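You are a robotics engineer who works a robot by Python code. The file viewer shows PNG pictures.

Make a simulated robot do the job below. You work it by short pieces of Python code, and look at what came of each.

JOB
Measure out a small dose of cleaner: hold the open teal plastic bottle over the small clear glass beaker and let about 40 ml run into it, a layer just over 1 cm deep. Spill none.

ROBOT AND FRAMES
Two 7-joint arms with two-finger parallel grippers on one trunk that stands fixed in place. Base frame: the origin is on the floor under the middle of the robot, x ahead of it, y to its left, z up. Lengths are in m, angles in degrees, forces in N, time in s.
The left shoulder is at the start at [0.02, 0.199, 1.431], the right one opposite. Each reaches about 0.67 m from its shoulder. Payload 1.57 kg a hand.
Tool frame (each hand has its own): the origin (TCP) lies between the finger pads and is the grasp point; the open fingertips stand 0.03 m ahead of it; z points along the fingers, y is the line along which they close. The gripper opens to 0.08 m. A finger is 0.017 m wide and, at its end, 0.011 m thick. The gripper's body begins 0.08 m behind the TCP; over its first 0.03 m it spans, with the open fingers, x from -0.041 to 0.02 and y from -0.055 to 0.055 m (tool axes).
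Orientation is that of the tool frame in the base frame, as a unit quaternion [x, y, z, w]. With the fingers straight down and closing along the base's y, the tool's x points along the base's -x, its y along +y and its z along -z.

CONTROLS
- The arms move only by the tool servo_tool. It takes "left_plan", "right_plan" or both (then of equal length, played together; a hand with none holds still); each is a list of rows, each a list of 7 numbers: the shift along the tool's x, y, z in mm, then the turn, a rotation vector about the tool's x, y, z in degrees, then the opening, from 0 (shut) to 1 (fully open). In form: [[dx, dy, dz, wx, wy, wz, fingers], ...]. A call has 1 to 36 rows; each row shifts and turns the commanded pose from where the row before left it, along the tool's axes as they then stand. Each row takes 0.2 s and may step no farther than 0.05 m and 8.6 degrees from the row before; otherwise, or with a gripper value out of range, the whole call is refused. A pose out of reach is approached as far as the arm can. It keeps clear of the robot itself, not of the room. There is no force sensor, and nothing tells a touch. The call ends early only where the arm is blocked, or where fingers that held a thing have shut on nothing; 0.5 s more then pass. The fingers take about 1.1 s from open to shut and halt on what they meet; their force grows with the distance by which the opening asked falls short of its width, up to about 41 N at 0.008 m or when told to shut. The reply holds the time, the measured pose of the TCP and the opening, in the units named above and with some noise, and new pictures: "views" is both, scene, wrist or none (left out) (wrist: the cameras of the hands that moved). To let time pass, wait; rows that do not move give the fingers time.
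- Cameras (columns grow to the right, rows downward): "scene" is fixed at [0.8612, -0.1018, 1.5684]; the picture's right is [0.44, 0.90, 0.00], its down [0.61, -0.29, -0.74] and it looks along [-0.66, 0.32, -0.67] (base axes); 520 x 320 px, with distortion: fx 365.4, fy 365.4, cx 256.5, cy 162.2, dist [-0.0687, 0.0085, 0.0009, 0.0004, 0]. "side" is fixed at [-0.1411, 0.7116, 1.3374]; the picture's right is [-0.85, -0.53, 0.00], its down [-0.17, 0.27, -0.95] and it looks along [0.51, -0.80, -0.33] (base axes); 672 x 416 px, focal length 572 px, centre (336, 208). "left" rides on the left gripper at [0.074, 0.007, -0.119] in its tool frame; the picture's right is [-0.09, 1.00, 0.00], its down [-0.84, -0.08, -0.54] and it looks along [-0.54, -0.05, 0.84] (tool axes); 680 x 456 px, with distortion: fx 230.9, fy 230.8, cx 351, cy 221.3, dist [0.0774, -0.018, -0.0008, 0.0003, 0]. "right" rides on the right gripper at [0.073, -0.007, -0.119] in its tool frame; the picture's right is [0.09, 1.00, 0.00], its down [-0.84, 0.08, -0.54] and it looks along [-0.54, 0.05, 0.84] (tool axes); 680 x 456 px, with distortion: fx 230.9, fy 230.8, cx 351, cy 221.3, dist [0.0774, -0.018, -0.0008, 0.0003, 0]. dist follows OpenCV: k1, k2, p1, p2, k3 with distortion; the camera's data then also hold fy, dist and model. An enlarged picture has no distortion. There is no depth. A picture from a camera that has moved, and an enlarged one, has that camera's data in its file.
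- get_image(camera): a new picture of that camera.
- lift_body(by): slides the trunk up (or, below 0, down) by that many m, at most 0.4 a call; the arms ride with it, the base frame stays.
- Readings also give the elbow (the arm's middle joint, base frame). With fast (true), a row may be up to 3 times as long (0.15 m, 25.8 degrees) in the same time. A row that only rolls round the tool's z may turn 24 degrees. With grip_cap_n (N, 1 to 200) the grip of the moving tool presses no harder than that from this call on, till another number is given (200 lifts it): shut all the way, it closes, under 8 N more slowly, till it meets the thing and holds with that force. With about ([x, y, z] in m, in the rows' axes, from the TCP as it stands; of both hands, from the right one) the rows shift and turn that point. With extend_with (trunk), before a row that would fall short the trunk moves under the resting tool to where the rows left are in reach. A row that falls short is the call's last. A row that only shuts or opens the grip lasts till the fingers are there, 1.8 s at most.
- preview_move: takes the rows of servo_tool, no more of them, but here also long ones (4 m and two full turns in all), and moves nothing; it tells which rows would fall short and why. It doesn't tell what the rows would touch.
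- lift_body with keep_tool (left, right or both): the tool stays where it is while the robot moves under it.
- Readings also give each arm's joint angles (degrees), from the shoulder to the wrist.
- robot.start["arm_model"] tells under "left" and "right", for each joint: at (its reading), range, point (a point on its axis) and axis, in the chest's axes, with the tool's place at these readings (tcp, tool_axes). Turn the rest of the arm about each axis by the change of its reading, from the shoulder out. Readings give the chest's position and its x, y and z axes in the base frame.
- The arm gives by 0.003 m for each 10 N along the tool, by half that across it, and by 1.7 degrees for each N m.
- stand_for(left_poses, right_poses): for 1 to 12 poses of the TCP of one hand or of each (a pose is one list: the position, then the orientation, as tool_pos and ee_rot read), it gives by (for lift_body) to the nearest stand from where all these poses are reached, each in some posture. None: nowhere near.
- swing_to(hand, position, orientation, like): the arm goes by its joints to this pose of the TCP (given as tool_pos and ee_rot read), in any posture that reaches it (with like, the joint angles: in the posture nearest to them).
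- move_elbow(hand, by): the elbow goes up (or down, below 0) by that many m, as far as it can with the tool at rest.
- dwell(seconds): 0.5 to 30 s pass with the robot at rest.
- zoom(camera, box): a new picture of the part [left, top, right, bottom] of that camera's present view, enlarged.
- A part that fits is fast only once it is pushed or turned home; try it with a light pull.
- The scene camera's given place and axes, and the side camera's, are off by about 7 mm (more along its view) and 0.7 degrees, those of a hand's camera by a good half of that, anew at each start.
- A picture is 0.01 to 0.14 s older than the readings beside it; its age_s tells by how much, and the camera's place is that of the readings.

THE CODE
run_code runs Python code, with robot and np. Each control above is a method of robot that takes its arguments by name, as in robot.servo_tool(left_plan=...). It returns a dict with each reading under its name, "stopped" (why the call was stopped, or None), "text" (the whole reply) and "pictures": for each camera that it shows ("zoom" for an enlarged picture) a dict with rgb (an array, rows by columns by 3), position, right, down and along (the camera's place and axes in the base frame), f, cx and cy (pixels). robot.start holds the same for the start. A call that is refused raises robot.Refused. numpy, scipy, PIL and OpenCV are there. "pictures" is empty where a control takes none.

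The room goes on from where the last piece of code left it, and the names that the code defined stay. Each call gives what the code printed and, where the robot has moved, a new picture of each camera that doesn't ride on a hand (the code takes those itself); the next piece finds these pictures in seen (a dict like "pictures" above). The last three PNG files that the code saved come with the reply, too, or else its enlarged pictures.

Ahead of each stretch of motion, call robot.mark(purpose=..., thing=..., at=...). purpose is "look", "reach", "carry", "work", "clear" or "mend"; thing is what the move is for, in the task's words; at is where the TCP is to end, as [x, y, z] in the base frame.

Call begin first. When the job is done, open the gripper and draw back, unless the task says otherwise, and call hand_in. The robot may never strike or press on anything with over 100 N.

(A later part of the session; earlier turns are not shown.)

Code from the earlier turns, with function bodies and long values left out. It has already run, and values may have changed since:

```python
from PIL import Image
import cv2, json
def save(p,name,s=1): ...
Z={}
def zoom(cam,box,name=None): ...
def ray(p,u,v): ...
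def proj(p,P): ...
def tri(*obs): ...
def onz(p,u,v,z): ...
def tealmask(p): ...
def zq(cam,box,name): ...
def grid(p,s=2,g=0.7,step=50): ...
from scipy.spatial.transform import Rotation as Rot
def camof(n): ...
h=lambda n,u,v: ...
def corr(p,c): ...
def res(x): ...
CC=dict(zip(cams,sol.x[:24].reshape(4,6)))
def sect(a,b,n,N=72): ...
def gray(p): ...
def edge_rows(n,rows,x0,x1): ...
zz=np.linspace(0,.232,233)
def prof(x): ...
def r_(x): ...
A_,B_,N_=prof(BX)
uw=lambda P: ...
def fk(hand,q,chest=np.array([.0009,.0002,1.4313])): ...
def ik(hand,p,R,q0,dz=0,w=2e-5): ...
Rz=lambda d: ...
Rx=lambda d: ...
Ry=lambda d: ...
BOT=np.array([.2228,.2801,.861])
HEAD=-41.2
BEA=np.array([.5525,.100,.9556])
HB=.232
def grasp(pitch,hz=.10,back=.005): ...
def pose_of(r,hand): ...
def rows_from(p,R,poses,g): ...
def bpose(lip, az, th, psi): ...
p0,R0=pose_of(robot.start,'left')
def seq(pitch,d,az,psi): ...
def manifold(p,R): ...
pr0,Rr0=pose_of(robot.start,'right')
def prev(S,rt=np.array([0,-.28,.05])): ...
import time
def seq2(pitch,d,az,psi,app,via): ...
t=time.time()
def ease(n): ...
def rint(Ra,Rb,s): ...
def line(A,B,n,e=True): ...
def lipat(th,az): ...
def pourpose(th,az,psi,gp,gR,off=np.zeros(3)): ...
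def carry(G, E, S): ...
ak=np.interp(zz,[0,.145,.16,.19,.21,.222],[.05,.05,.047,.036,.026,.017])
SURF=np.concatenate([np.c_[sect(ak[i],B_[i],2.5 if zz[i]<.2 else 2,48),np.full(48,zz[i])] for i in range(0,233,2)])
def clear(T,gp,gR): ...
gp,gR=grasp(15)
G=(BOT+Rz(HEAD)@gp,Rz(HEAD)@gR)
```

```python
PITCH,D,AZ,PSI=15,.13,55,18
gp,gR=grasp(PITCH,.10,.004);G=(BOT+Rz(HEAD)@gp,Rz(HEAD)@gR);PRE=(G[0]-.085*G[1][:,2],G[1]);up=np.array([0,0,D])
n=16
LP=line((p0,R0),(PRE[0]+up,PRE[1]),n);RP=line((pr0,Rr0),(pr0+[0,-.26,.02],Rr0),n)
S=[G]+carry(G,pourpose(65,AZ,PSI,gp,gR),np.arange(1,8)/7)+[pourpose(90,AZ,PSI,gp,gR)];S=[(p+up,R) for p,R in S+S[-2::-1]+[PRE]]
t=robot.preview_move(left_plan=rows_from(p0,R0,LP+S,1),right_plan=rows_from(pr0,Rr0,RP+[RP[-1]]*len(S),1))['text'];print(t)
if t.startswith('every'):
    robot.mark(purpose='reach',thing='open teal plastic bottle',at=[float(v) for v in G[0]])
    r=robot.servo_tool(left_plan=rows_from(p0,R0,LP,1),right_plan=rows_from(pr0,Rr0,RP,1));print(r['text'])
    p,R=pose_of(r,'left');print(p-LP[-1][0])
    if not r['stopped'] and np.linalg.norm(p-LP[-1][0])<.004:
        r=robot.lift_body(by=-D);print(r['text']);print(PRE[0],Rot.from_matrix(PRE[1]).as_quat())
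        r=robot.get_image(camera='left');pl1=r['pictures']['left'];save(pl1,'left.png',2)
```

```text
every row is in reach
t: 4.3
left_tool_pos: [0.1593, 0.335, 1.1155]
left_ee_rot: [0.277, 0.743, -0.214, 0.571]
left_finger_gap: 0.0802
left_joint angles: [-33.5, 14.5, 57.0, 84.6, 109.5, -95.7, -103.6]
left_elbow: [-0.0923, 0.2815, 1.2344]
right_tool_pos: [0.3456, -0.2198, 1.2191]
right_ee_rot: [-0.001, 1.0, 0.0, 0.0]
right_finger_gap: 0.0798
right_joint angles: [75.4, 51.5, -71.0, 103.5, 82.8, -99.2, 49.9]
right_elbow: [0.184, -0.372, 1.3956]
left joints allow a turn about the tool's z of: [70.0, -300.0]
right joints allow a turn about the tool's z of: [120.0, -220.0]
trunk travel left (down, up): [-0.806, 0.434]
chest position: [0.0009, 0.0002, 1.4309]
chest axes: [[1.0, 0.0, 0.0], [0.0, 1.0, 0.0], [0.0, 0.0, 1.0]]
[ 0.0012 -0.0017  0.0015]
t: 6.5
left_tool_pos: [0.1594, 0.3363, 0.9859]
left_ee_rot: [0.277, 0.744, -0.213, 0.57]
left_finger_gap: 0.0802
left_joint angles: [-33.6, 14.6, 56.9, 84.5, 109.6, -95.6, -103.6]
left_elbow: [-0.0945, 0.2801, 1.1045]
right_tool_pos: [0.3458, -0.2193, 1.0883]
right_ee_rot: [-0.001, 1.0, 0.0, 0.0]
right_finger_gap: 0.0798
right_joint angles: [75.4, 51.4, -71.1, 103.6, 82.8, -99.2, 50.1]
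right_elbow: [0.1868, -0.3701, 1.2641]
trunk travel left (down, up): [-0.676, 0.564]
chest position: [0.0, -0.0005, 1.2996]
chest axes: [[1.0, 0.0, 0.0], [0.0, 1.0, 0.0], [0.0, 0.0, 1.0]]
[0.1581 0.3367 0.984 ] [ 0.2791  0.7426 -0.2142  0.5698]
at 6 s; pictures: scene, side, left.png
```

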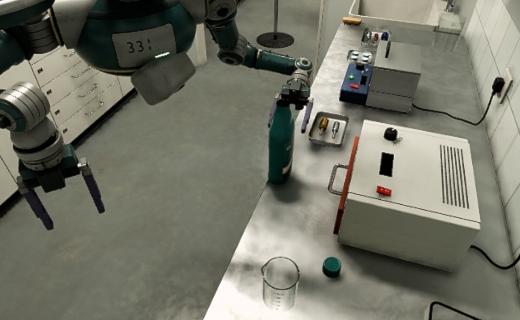

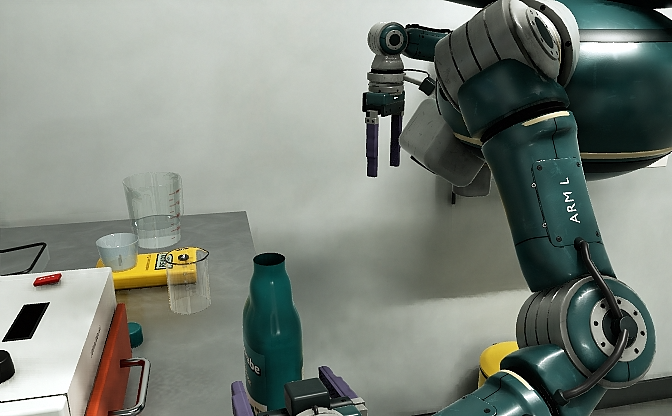

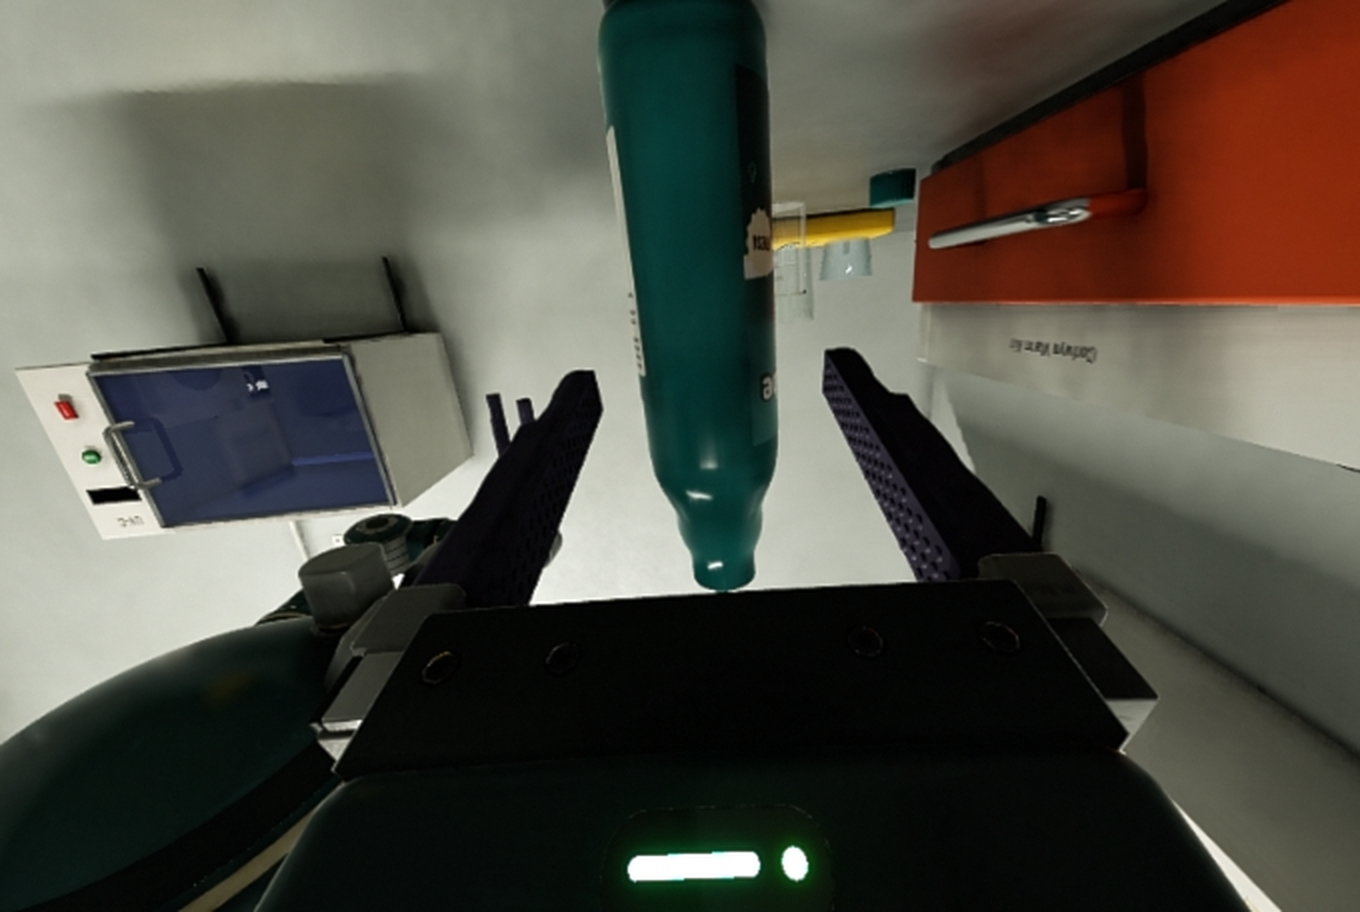

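```python
def corrL(p,R):
    c=CC['left'];return corr(p,np.r_[R@R0.T@c[:3],R@R0.T@c[3:]])
p,R=pose_of(r,'left') if 'left_tool_pos' in r else (None,None);print(r.keys(),p)
if p is None: p,R=PRE
for nm,q in(('raw',pl1),('corr',corrL(pl1,R))):
  for (u1,v1),(u2,v2) in[((599,50),(766,35)),((623,240),(773,228)),((647,430),(777,420)),((693,565),(755,560))]:
    ys=[]
    for u,v in((u1,v1),(u2,v2)):
        o,d=ray(q,u/2,v/2);o=Rz(HEAD).T@(o-BOT);d=Rz(HEAD).T@d;ys.append(o-d*o[0]/d[0])
    print(nm,np.mean(ys,0),ys[1][1]-ys[0][1])
S=[G]+carry(G,pourpose(65,AZ,PSI,gp,gR),np.arange(1,15)/14)+[pourpose(90,AZ,PSI,gp,gR)];S=S+S[-2::-1]+[PRE]
print(robot.preview_move(left_plan=rows_from(*PRE,S,1))['text'])
```

```text
dict_keys(['stopped', 'text', 'taken', 'pictures']) None
raw [ 0.      0.0023 -0.0022] 0.06257246462072946
raw [0.     0.0023 0.0616] 0.06405268531258593
raw [0.     0.0016 0.1461] 0.06361754622127255
raw [-0.      0.002   0.2231] 0.033380360522534444
corr [ 0.      0.0005 -0.0013] 0.06416908138793098
corr [0.     0.0005 0.0641] 0.06567313585323753
corr [ 0.     -0.0002  0.1507] 0.06521040024932664
corr [0.     0.0002 0.2296] 0.03420670699955957
every row is in reach
at 6 s; pictures: scene, side
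```

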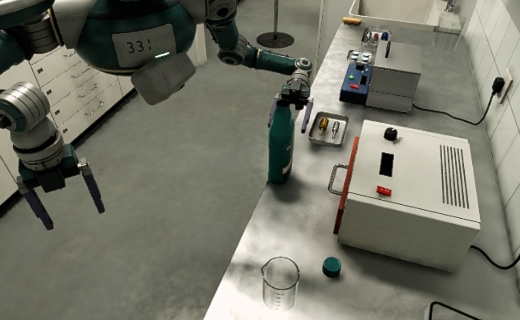

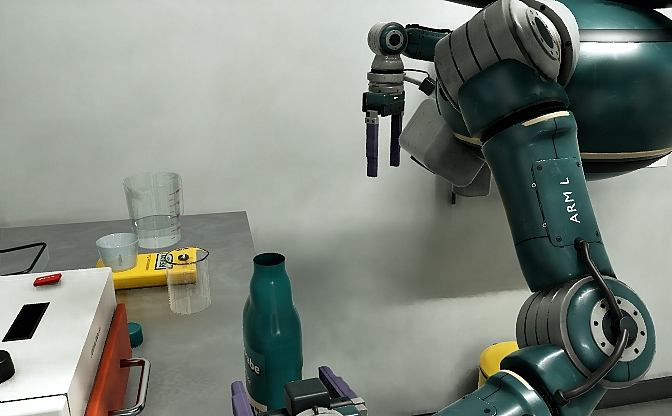

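```python
robot.mark(purpose='reach',thing='open teal plastic bottle',at=[float(v) for v in G[0]])
rows=rows_from(*PRE,line(PRE,G,6),1)+[[0,0,0,0,0,0,1],[0,0,0,0,0,0,0]]
r=robot.servo_tool(left_plan=rows,grip_cap_n=30,views='wrist');print(r['text']);print(G[0],Rot.from_matrix(G[1]).as_quat())
rG=r;save(r['pictures']['left'],'left.png')
zq('side',[200,240,370,410],'si_g');save(Z['si_g'],'si_g.png');zq('scene',[230,85,340,195],'sc_g');save(Z['sc_g'],'sc_g.png')
```

```text
t: 9.8
left_tool_pos: [0.2203, 0.2809, 0.9622]
left_ee_rot: [0.278, 0.743, -0.212, 0.571]
left_finger_gap: 0.0615
left_joint angles: [-26.4, 8.2, 47.0, 91.0, 100.5, -85.6, -100.6]
left_elbow: [-0.0694, 0.2534, 1.0845]
right_tool_pos: [0.3453, -0.2205, 1.0871]
right_ee_rot: [-0.001, 1.0, 0.0, 0.0]
right_finger_gap: 0.0798
right_joint angles: [75.3, 51.4, -71.2, 103.6, 82.8, -99.1, 50.1]
right_elbow: [0.1868, -0.3701, 1.2641]
left joints allow a turn about the tool's z of: [70.0, -300.0]
trunk travel left (down, up): [-0.676, 0.564]
chest position: [-0.0002, -0.0006, 1.2995]
chest axes: [[1.0, 0.0, -0.0004], [0.0, 1.0, -0.0002], [0.0004, 0.0002, 1.0]]
[0.2199 0.2826 0.962 ] [ 0.2791  0.7426 -0.2142  0.5698]
at 10 s; pictures: scene, side, left.png, si_g.png, sc_g.png
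```

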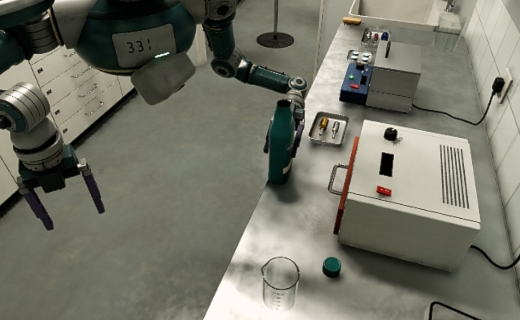

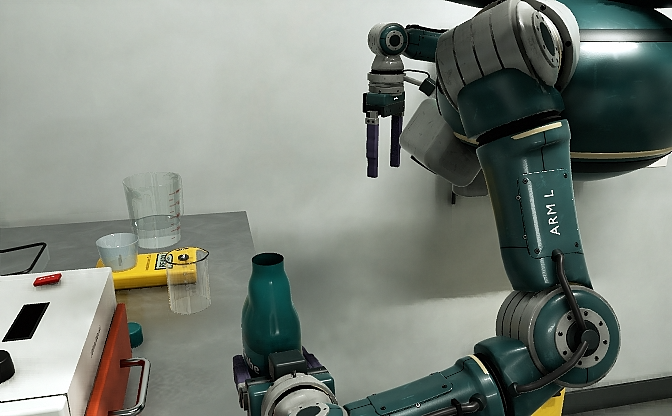

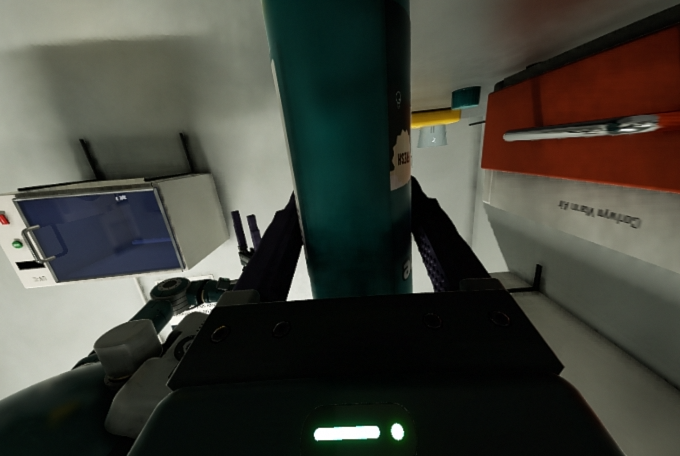

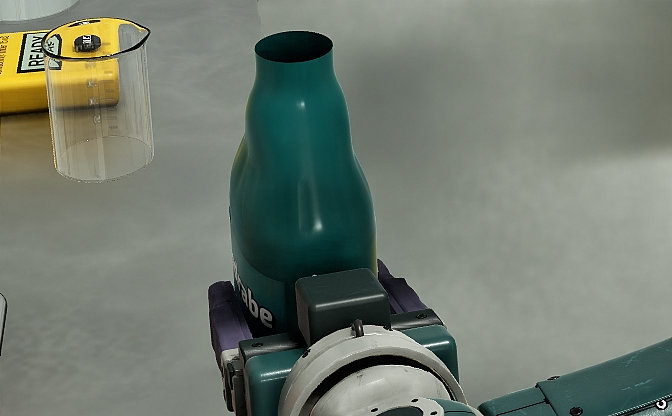

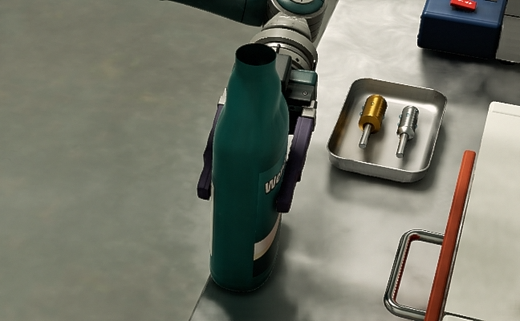

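```python
def lipat(th,az):
    dzz=np.interp(th,[55,65,75,82,95],[.064,.044,.027,.021,.019]);bk=np.interp(th,[55,65,75],[.010,.007,.005])
    return BEA+[-bk*np.cos(np.radians(az)),-bk*np.sin(np.radians(az)),dzz]
TH=62
E=pourpose(TH,AZ,PSI,gp,gR);CP=carry(G,E,ease(24));rows=rows_from(*G,CP,0)
print(np.linalg.norm(np.array(rows)[:,:3],axis=1).max(),np.linalg.norm(np.array(rows)[:,3:6],axis=1).max(),min(clear(T,gp,gR)[1] for T in CP[8:]),min(clear(T,gp,gR)[2] for T in CP))
t=robot.preview_move(left_plan=rows)['text'];print(t)
if t.startswith('every'):
    robot.mark(purpose='carry',thing='open teal plastic bottle',at=[float(v) for v in E[0]])
    r=robot.servo_tool(left_plan=rows,views='wrist');print(r['text']);print(E[0],Rot.from_matrix(E[1]).as_quat());CMD=E;rE=r
    save(r['pictures']['left'],'left.png')
    zq('side',[140,190,260,320],'si_1');Image.fromarray(grid(Z['si_1'])).save('a.png');zq('scene',[210,205,320,320],'sc_1');Image.fromarray(grid(Z['sc_1'])).save('b.png')
```

```text
32.9504236232763 7.897243876935636 0.018 0.022
every row is in reach
t: 14.9
left_tool_pos: [0.474, -0.0071, 0.9608]
left_ee_rot: [-0.179, 0.813, -0.443, 0.334]
left_finger_gap: 0.0615
left_joint angles: [16.4, -10.7, -4.3, 68.5, 47.7, -36.7, 0.7]
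left_elbow: [0.1142, 0.154, 1.0823]
right_tool_pos: [0.345, -0.2204, 1.0868]
right_ee_rot: [-0.001, 1.0, 0.0, 0.0]
right_finger_gap: 0.0798
right_joint angles: [75.3, 51.4, -71.2, 103.6, 82.7, -99.1, 50.1]
right_elbow: [0.1836, -0.369, 1.267]
left joints allow a turn about the tool's z of: [360.0, -10.0]
trunk travel left (down, up): [-0.676, 0.564]
chest position: [-0.0005, -0.0004, 1.2996]
chest axes: [[1.0, 0.0, -0.0008], [0.0, 1.0, 0.0001], [0.0008, -0.0001, 1.0]]
[ 0.4737 -0.0061  0.9602] [-0.1801  0.8125 -0.4428  0.3338]
at 15 s; pictures: scene, side, left.png, a.png, b.png
```

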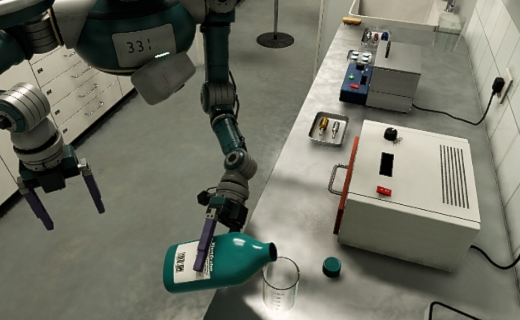

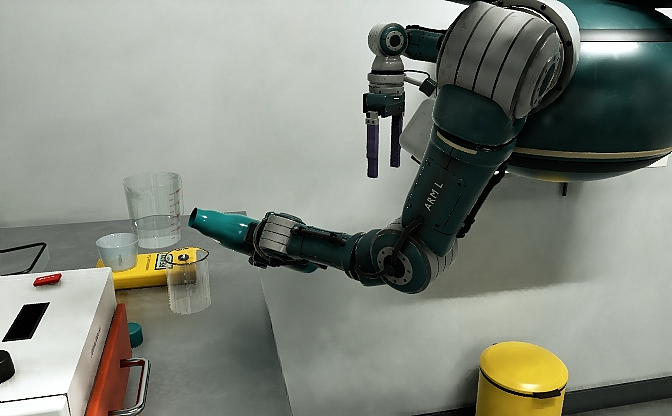

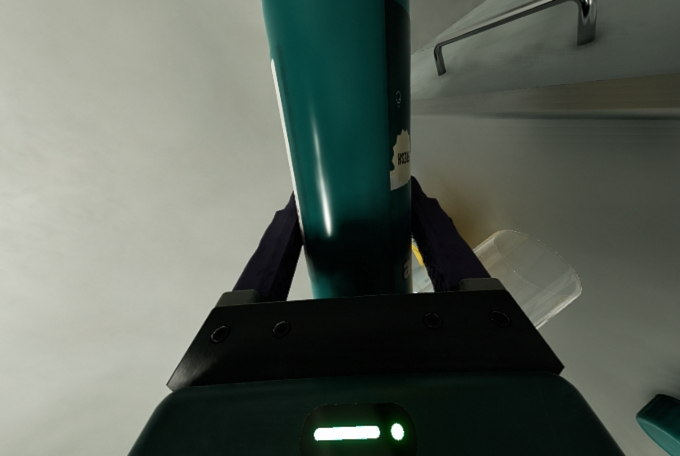

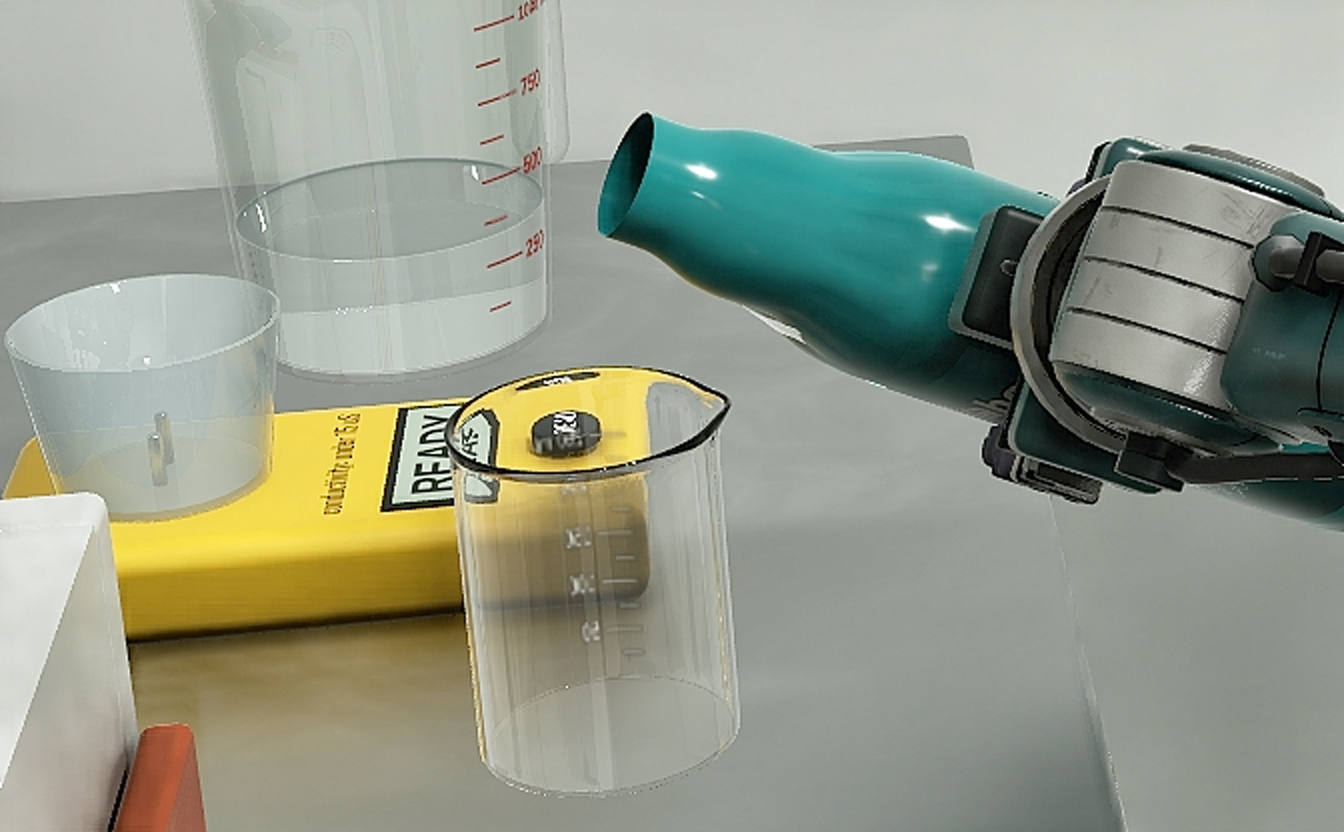

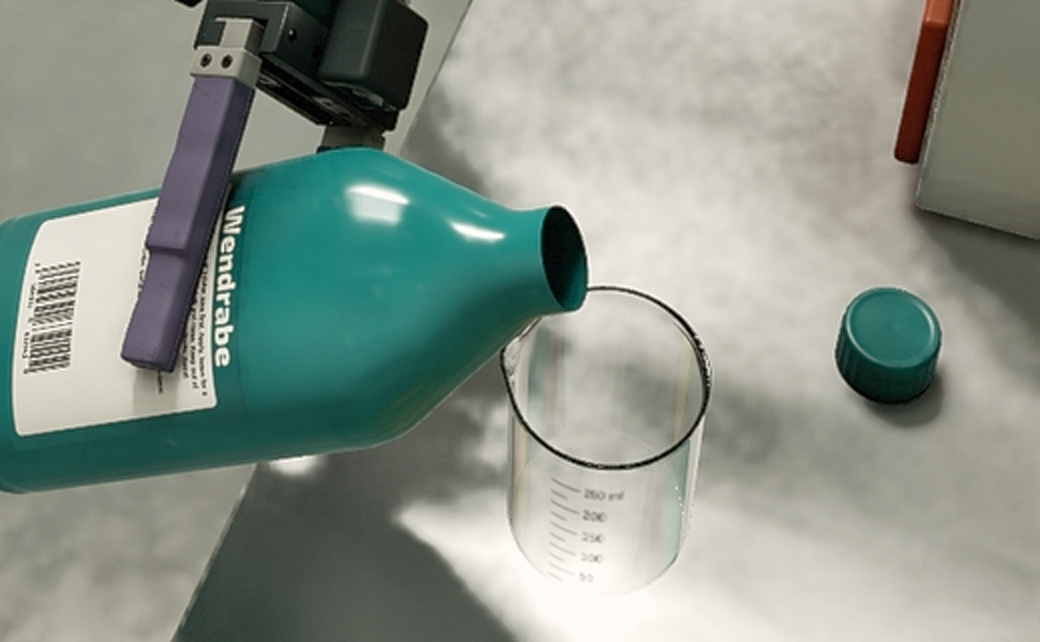

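```python
P,e=tri((corr(Z['si_1'],CC['side']),626/2,174/2),(corr(Z['sc_1'],CC['scene']),564/2,258/2))
o,R=bpose(lipat(TH,AZ),AZ,TH,PSI);print(P,e,o+R@[0,0,HB])
BOX=[152,226,228,320]
def shot():
    r=robot.zoom(camera='side',box=BOX);p=r['pictures']['zoom'];p['txt']=r['text'];return p
a=shot();b=shot();print(a['txt'],b['txt'],np.abs(a['rgb'].astype(float)-b['rgb']).mean())
REF=a;q=corr(a,CC['side'])
im=grid(a,g=1).copy()
tt=np.linspace(0,2*np.pi,60)
for z in(.8625,.8625+.0115):
    for u,v in proj(q,np.c_[.5535+.034*np.cos(tt),.1003+.034*np.sin(tt),np.full(60,z)]):cv2.circle(im,(int(u*2),int(v*2)),1,(255,0,0),-1)
for z in np.arange(.865,.98,.005):
    u,v=proj(q,[*lipat(80,AZ)[:2],z])[0];cv2.circle(im,(int(u*2),int(v*2)),1,(0,0,255),-1)
Image.fromarray(im).save('a.png')
zq('left',[460,215,600,340],'l_1');Image.fromarray(grid(Z['l_1'])).save('b.png')
```

```text
[0.5423 0.0859 1.0224] [0.0003, 0.0003] [0.5434 0.087  1.0206]
4.43 times; it has an f, cx and cy of its own 4.43 times; it has an f, cx and cy of its own 0.8635221115689866
at 15 s; pictures: a.png, b.png
```

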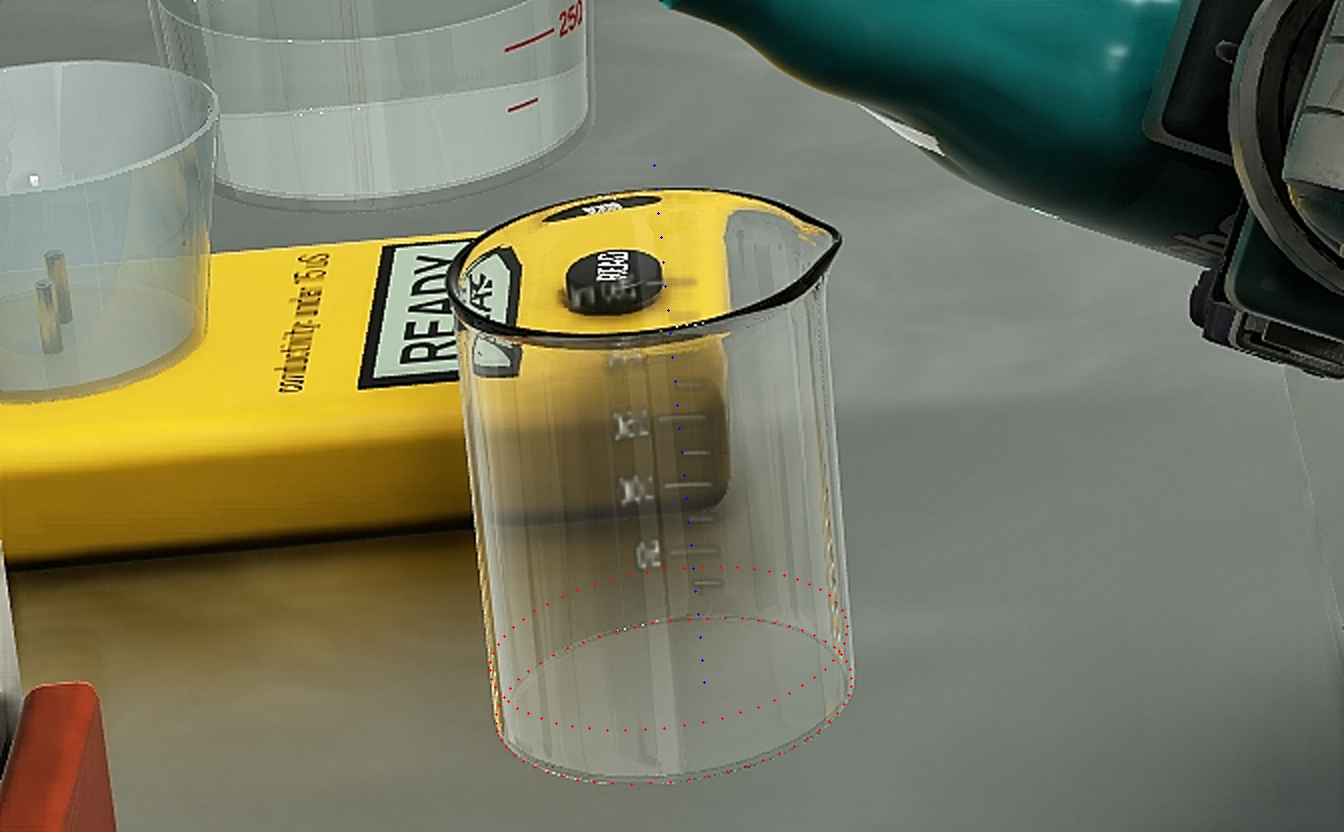

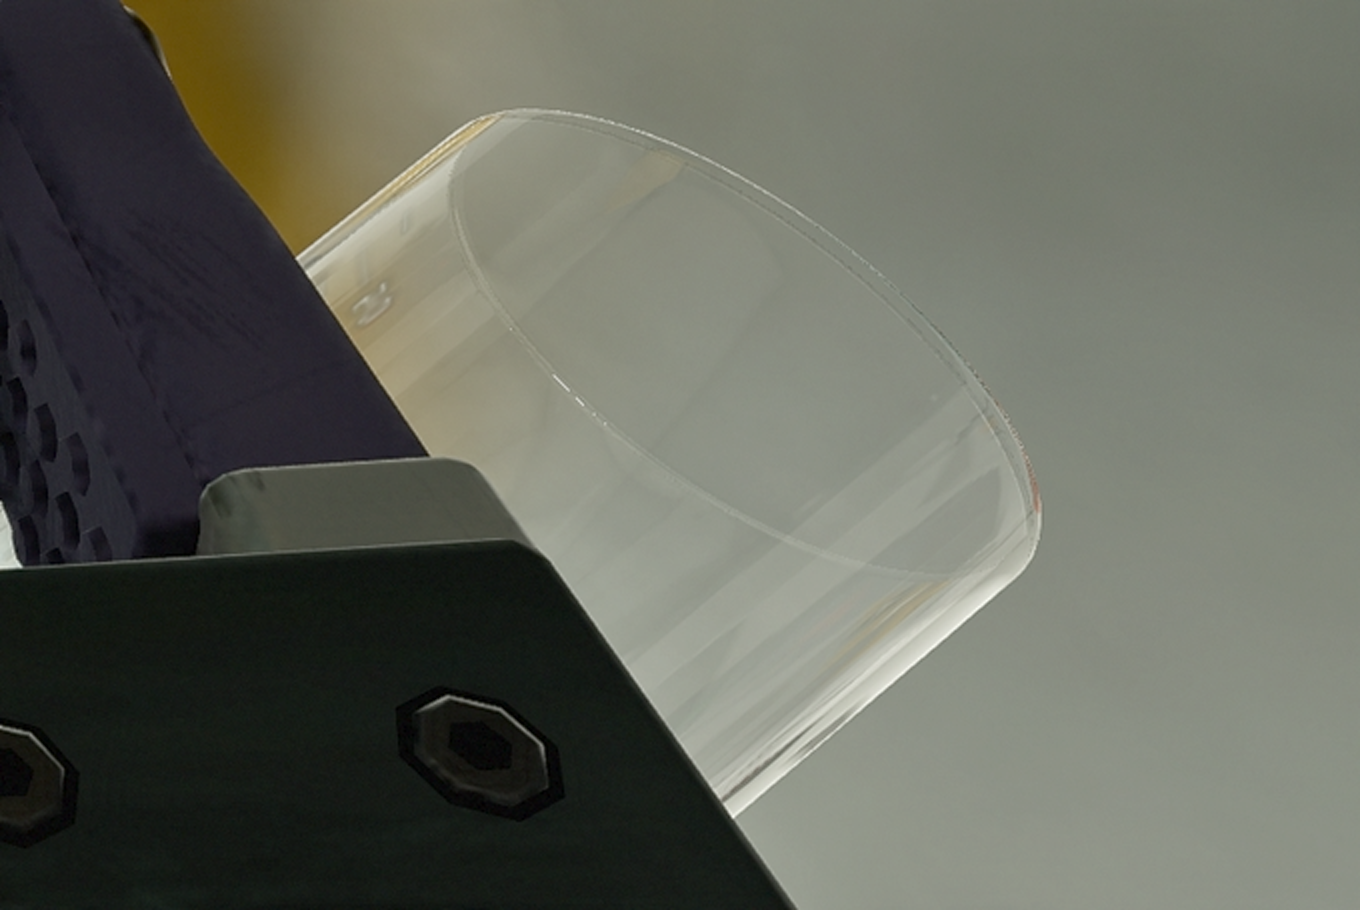

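```python
def hp(p):
    a=np.asarray(p['rgb']).astype(np.float32);return cv2.GaussianBlur(a,(0,0),1.)-cv2.GaussianBlur(a,(0,0),8)
MASK=np.zeros((416,672),np.uint8);cv2.fillPoly(MASK,[np.array([(265,178),(385,172),(410,355),(375,378),(320,387),(270,378)])],1);MASK=MASK>0
def change(a,b):
    d=np.abs(hp(a)-hp(b)).max(2);return int((d[MASK]>7).sum()),round(float(d[MASK].max()),1)
def tilt_of(r): return float(np.degrees(np.arccos((pose_of(r,'left')[1]@gR.T)[2,2])))
def tilt_q(r): return float(np.degrees(np.arccos((fk('left',r['left_joint angles'])[1]@gR.T)[2,2])))
def tilt(th,n=2):
    global TH,CMD,rl
    S=[pourpose(TH+(th-TH)*s,AZ,PSI,gp,gR) for s in (ease(n) if n>2 else np.arange(1,n+1)/n)]
    rl=robot.servo_tool(left_plan=rows_from(*CMD,S,0));TH=th;CMD=S[-1]
    if rl['stopped']: print('STOP',rl['stopped'])
    return rl
robot.mark(purpose='work',thing='pour about 40 ml of cleaner into the small clear glass beaker',at=[float(v) for v in pourpose(83,AZ,PSI,gp,gR)[0]])
LOG=[];last=REF
for th,n in[(68,5),(71.5,3),(74,3),(75.5,2),(77,2),(78,2)]:
    r=tilt(th,n);s=shot();c=change(s,last);last=s;LOG.append((th,r['t'],s));print(th,r['t'],round(tilt_of(r),2),round(tilt_q(r),2),c)
    if c[0]>120 or r['stopped']:break
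Image.fromarray(grid(last,g=1)).save('a.png')
```

```text
68 17.0 67.83 67.98 (1024, 23.0)
at 17 s; pictures: scene, side, a.png
```

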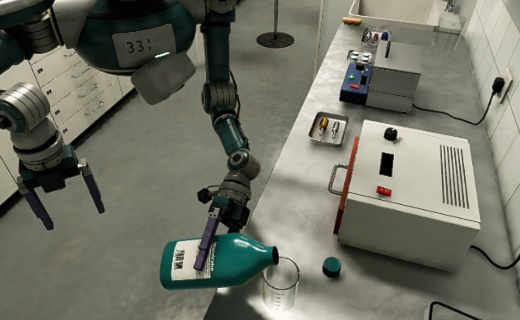

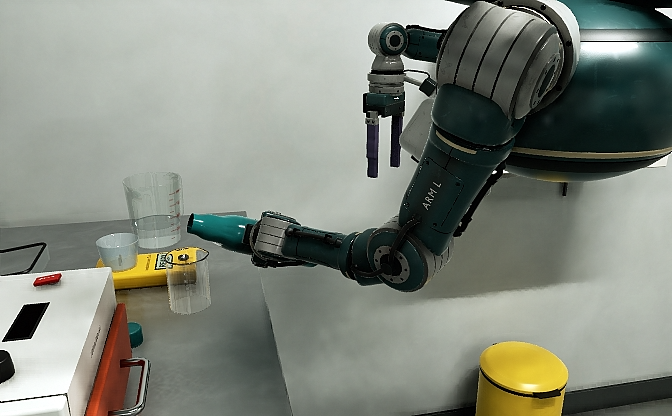

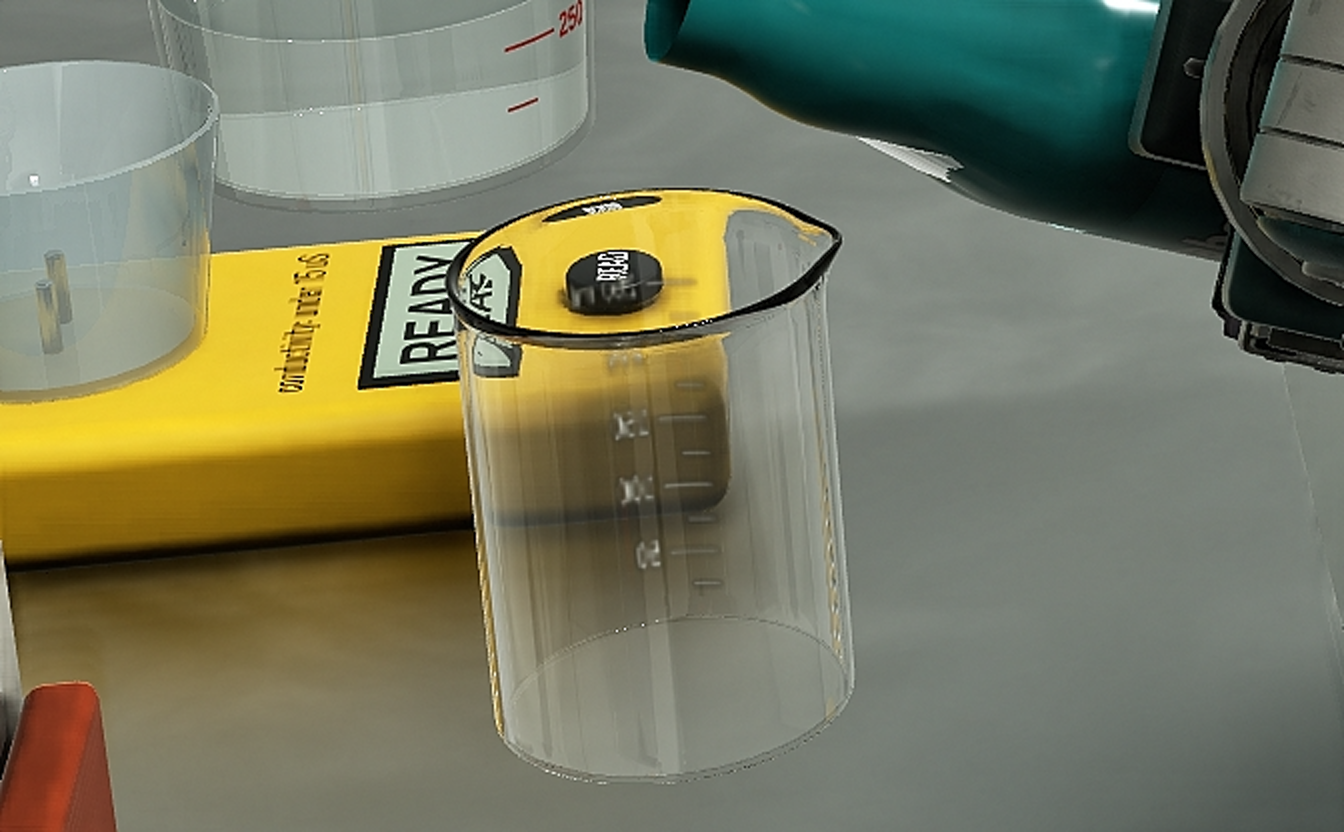

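```python
def show(k=2):
    ims=[]
    for th,t,s in LOG[-k:]:
        im=grid(s,g=1)[:,400:920].copy();cv2.putText(im,f'{th:.2f} t={t}',(5,820),0,.7,(255,255,255),2);ims.append(im)
    d=np.abs(hp(LOG[-1][2])-hp(LOG[-2][2]))*10;ims.append(cv2.resize(d.clip(0,255).astype(np.uint8),None,fx=2,fy=2)[:,400:920])
    Image.fromarray(np.hstack(ims)).save('a.png')
def creep(steps,lim=120):
    global last
    for th,n in steps:
        r=tilt(th,n);s=shot();c=change(s,last);last=s;LOG.append((th,r['t'],s));print(th,r['t'],round(tilt_of(r),2),round(tilt_q(r),2),c)
        if c[0]>lim or r['stopped']:break
    show()
creep([(72,4),(74.5,3),(76,2),(77.2,2),(78.2,2)])
```

```text
72 18.3 71.89 71.87 (416, 17.2)
at 18 s; pictures: scene, side, a.png
```

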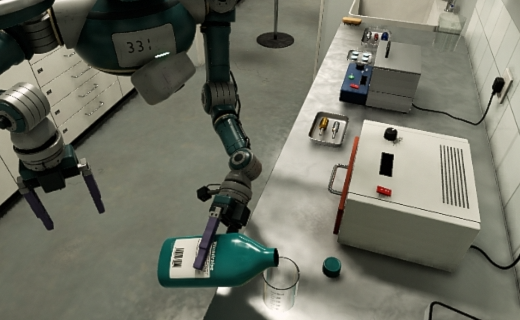

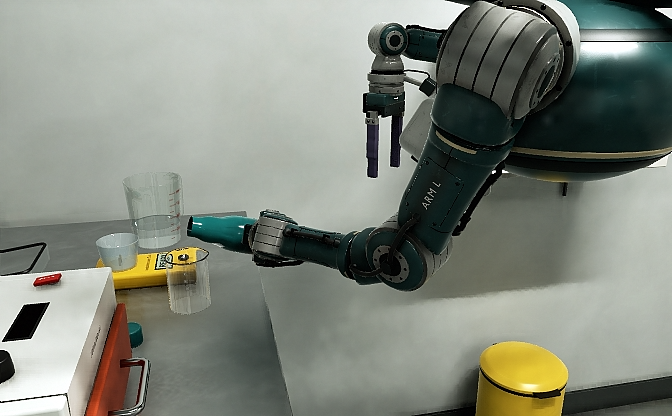

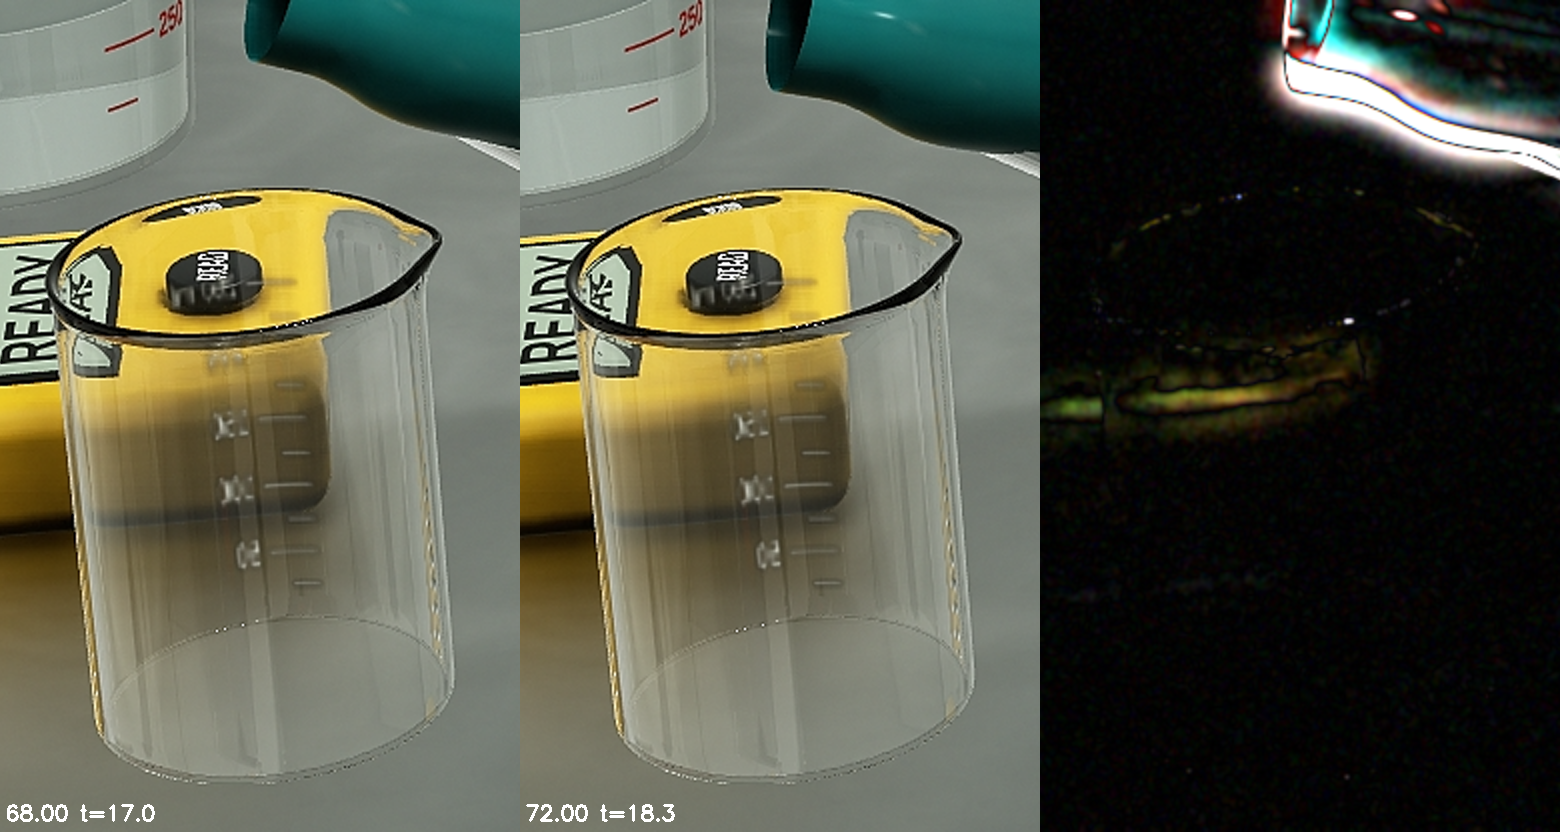

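```python
MASK[:228]=False;MASK[108:156,300:355]=True
creep([(74.3,3),(76,2),(77.3,2),(78.4,2),(79.3,1),(80.1,1),(80.9,1)],25)
```

```text
74.3 19.3 74.31 74.2 (0, 2.3)
76 20.6 76.18 75.98 (0, 2.4)
77.3 21.6 77.43 77.33 (0, 1.9)
78.4 23.0 78.46 78.31 (0, 2.4)
79.3 24.0 79.16 79.15 (0, 1.9)
80.1 25.0 80.0 80.05 (770, 153.9)
at 25 s; pictures: scene, side, a.png
```

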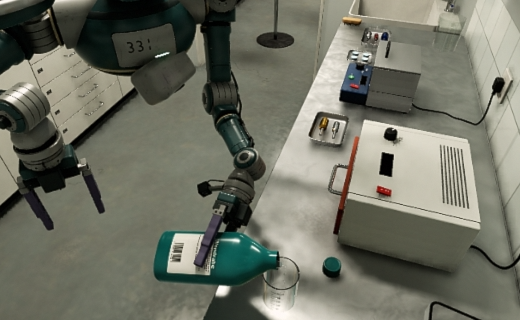

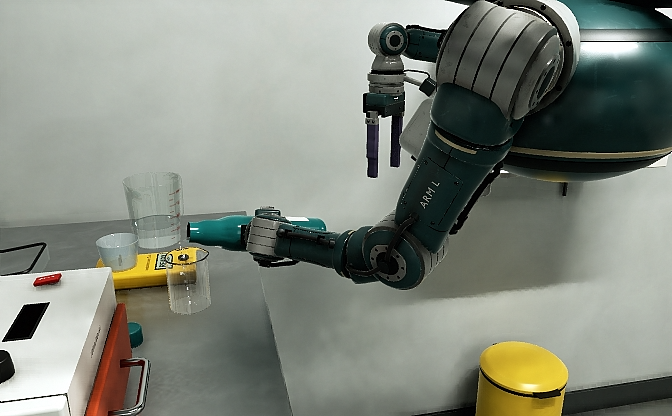

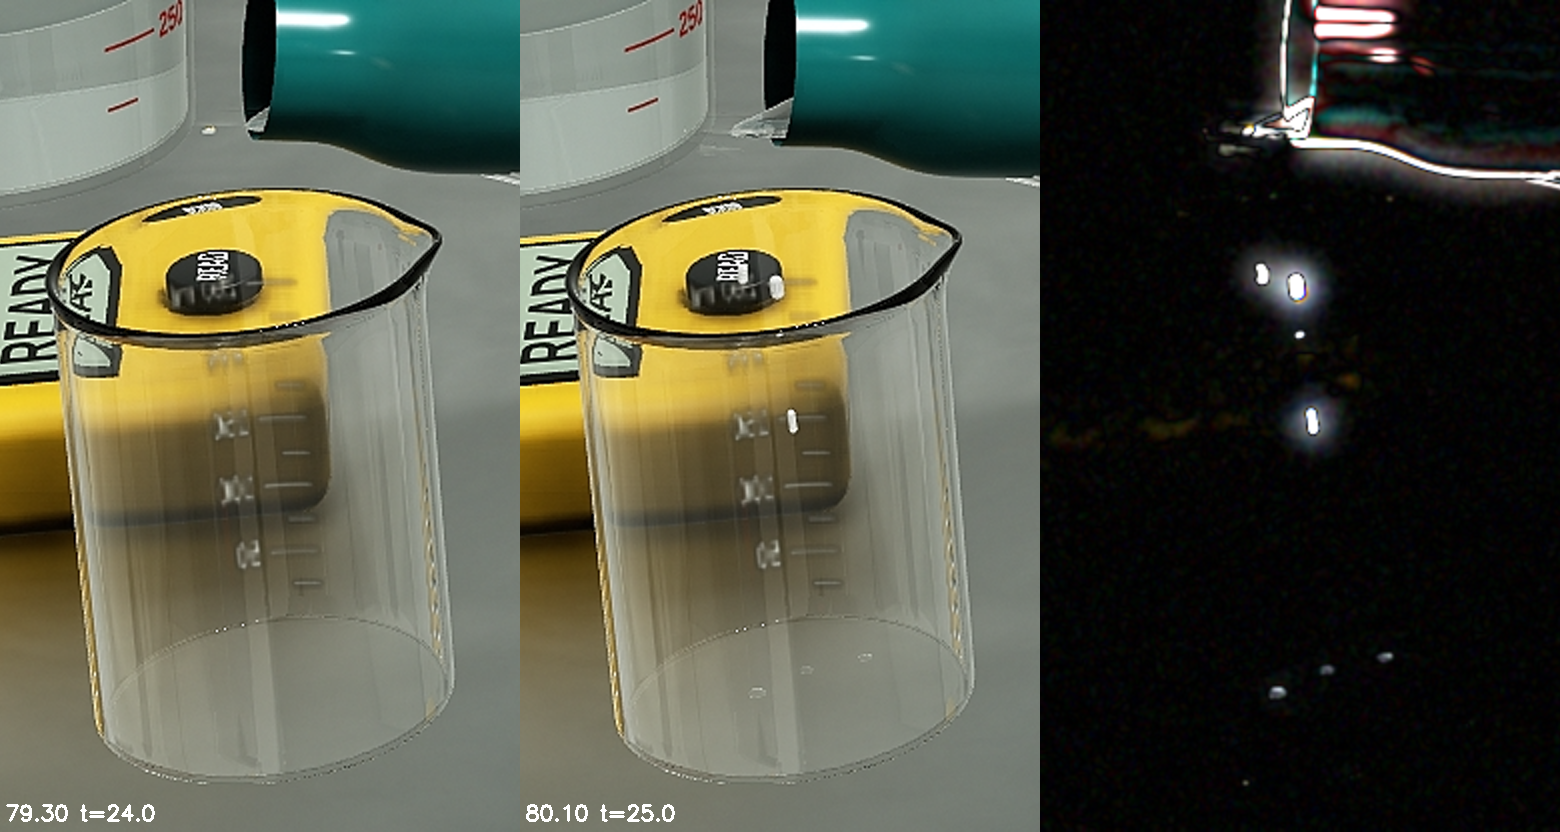

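```python
s=shot();LOG.append((TH,None,s))
r=robot.dwell(seconds=0.5);s=shot();LOG.append((TH,r['t'],s));last=s;print(r['t'],tilt_of(r));show()
```

```text
29.3 80.00116098259645
at 30 s; pictures: scene, side, a.png
```

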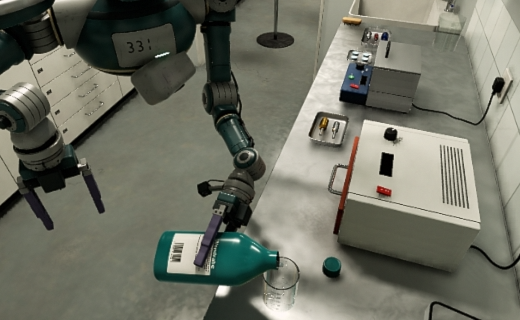

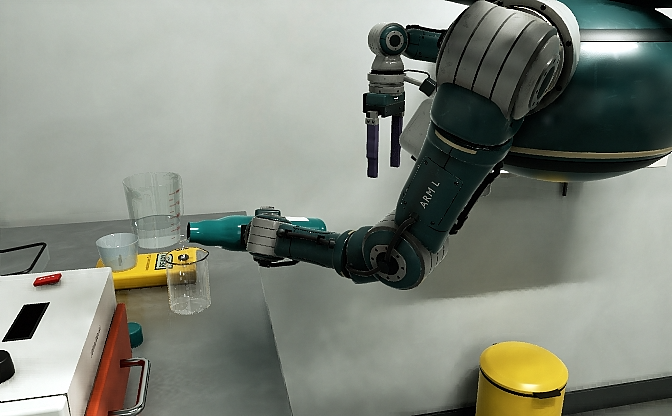

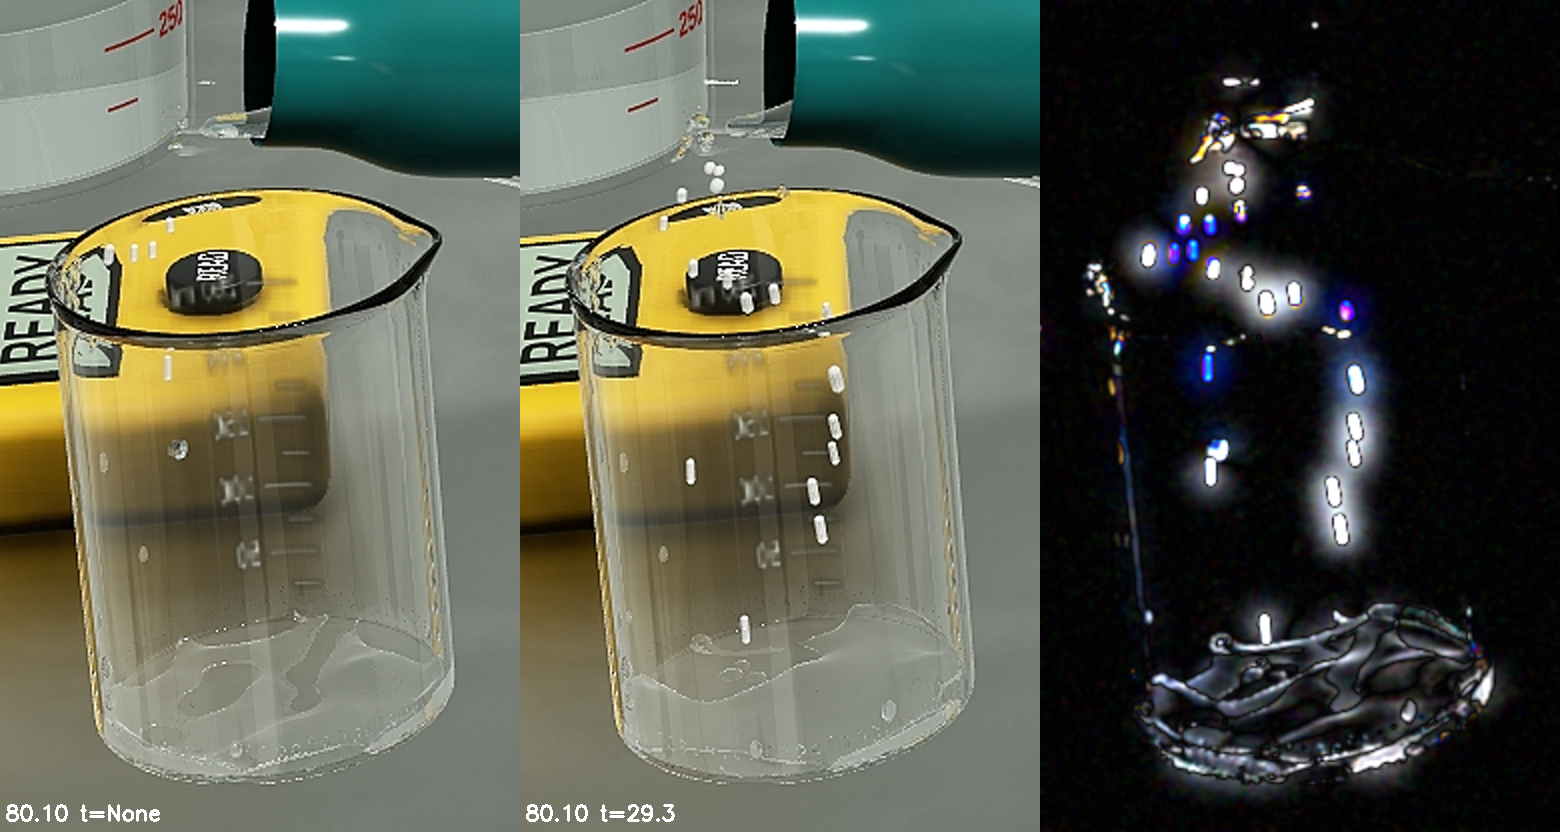

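```python
OFF=np.zeros(3)
def tilt(th,n=2,off=None):
    global TH,CMD,rl,OFF
    if off is None: off=OFF
    S=[pourpose(TH+(th-TH)*s,AZ,PSI,gp,gR,OFF+(off-OFF)*s) for s in (ease(n) if n>2 else np.arange(1,n+1)/n)]
    rl=robot.servo_tool(left_plan=rows_from(*CMD,S,0));TH=th;CMD=S[-1];OFF=off
    if rl['stopped']: print('STOP',rl['stopped'])
    return rl
r=tilt(TH,6,np.array([-.008*np.cos(np.radians(AZ)),-.008*np.sin(np.radians(AZ)),-.004]))
s=shot();LOG.append((TH,r['t'],s));last=s;print(r['t'],tilt_of(r));zq('scene',[240,240,320,320],'sc_2');show();Image.fromarray(grid(Z['sc_2'],g=1.2)).save('b.png')
```

```text
34.5 80.00116098259645
at 35 s; pictures: scene, side, a.png, b.png
```

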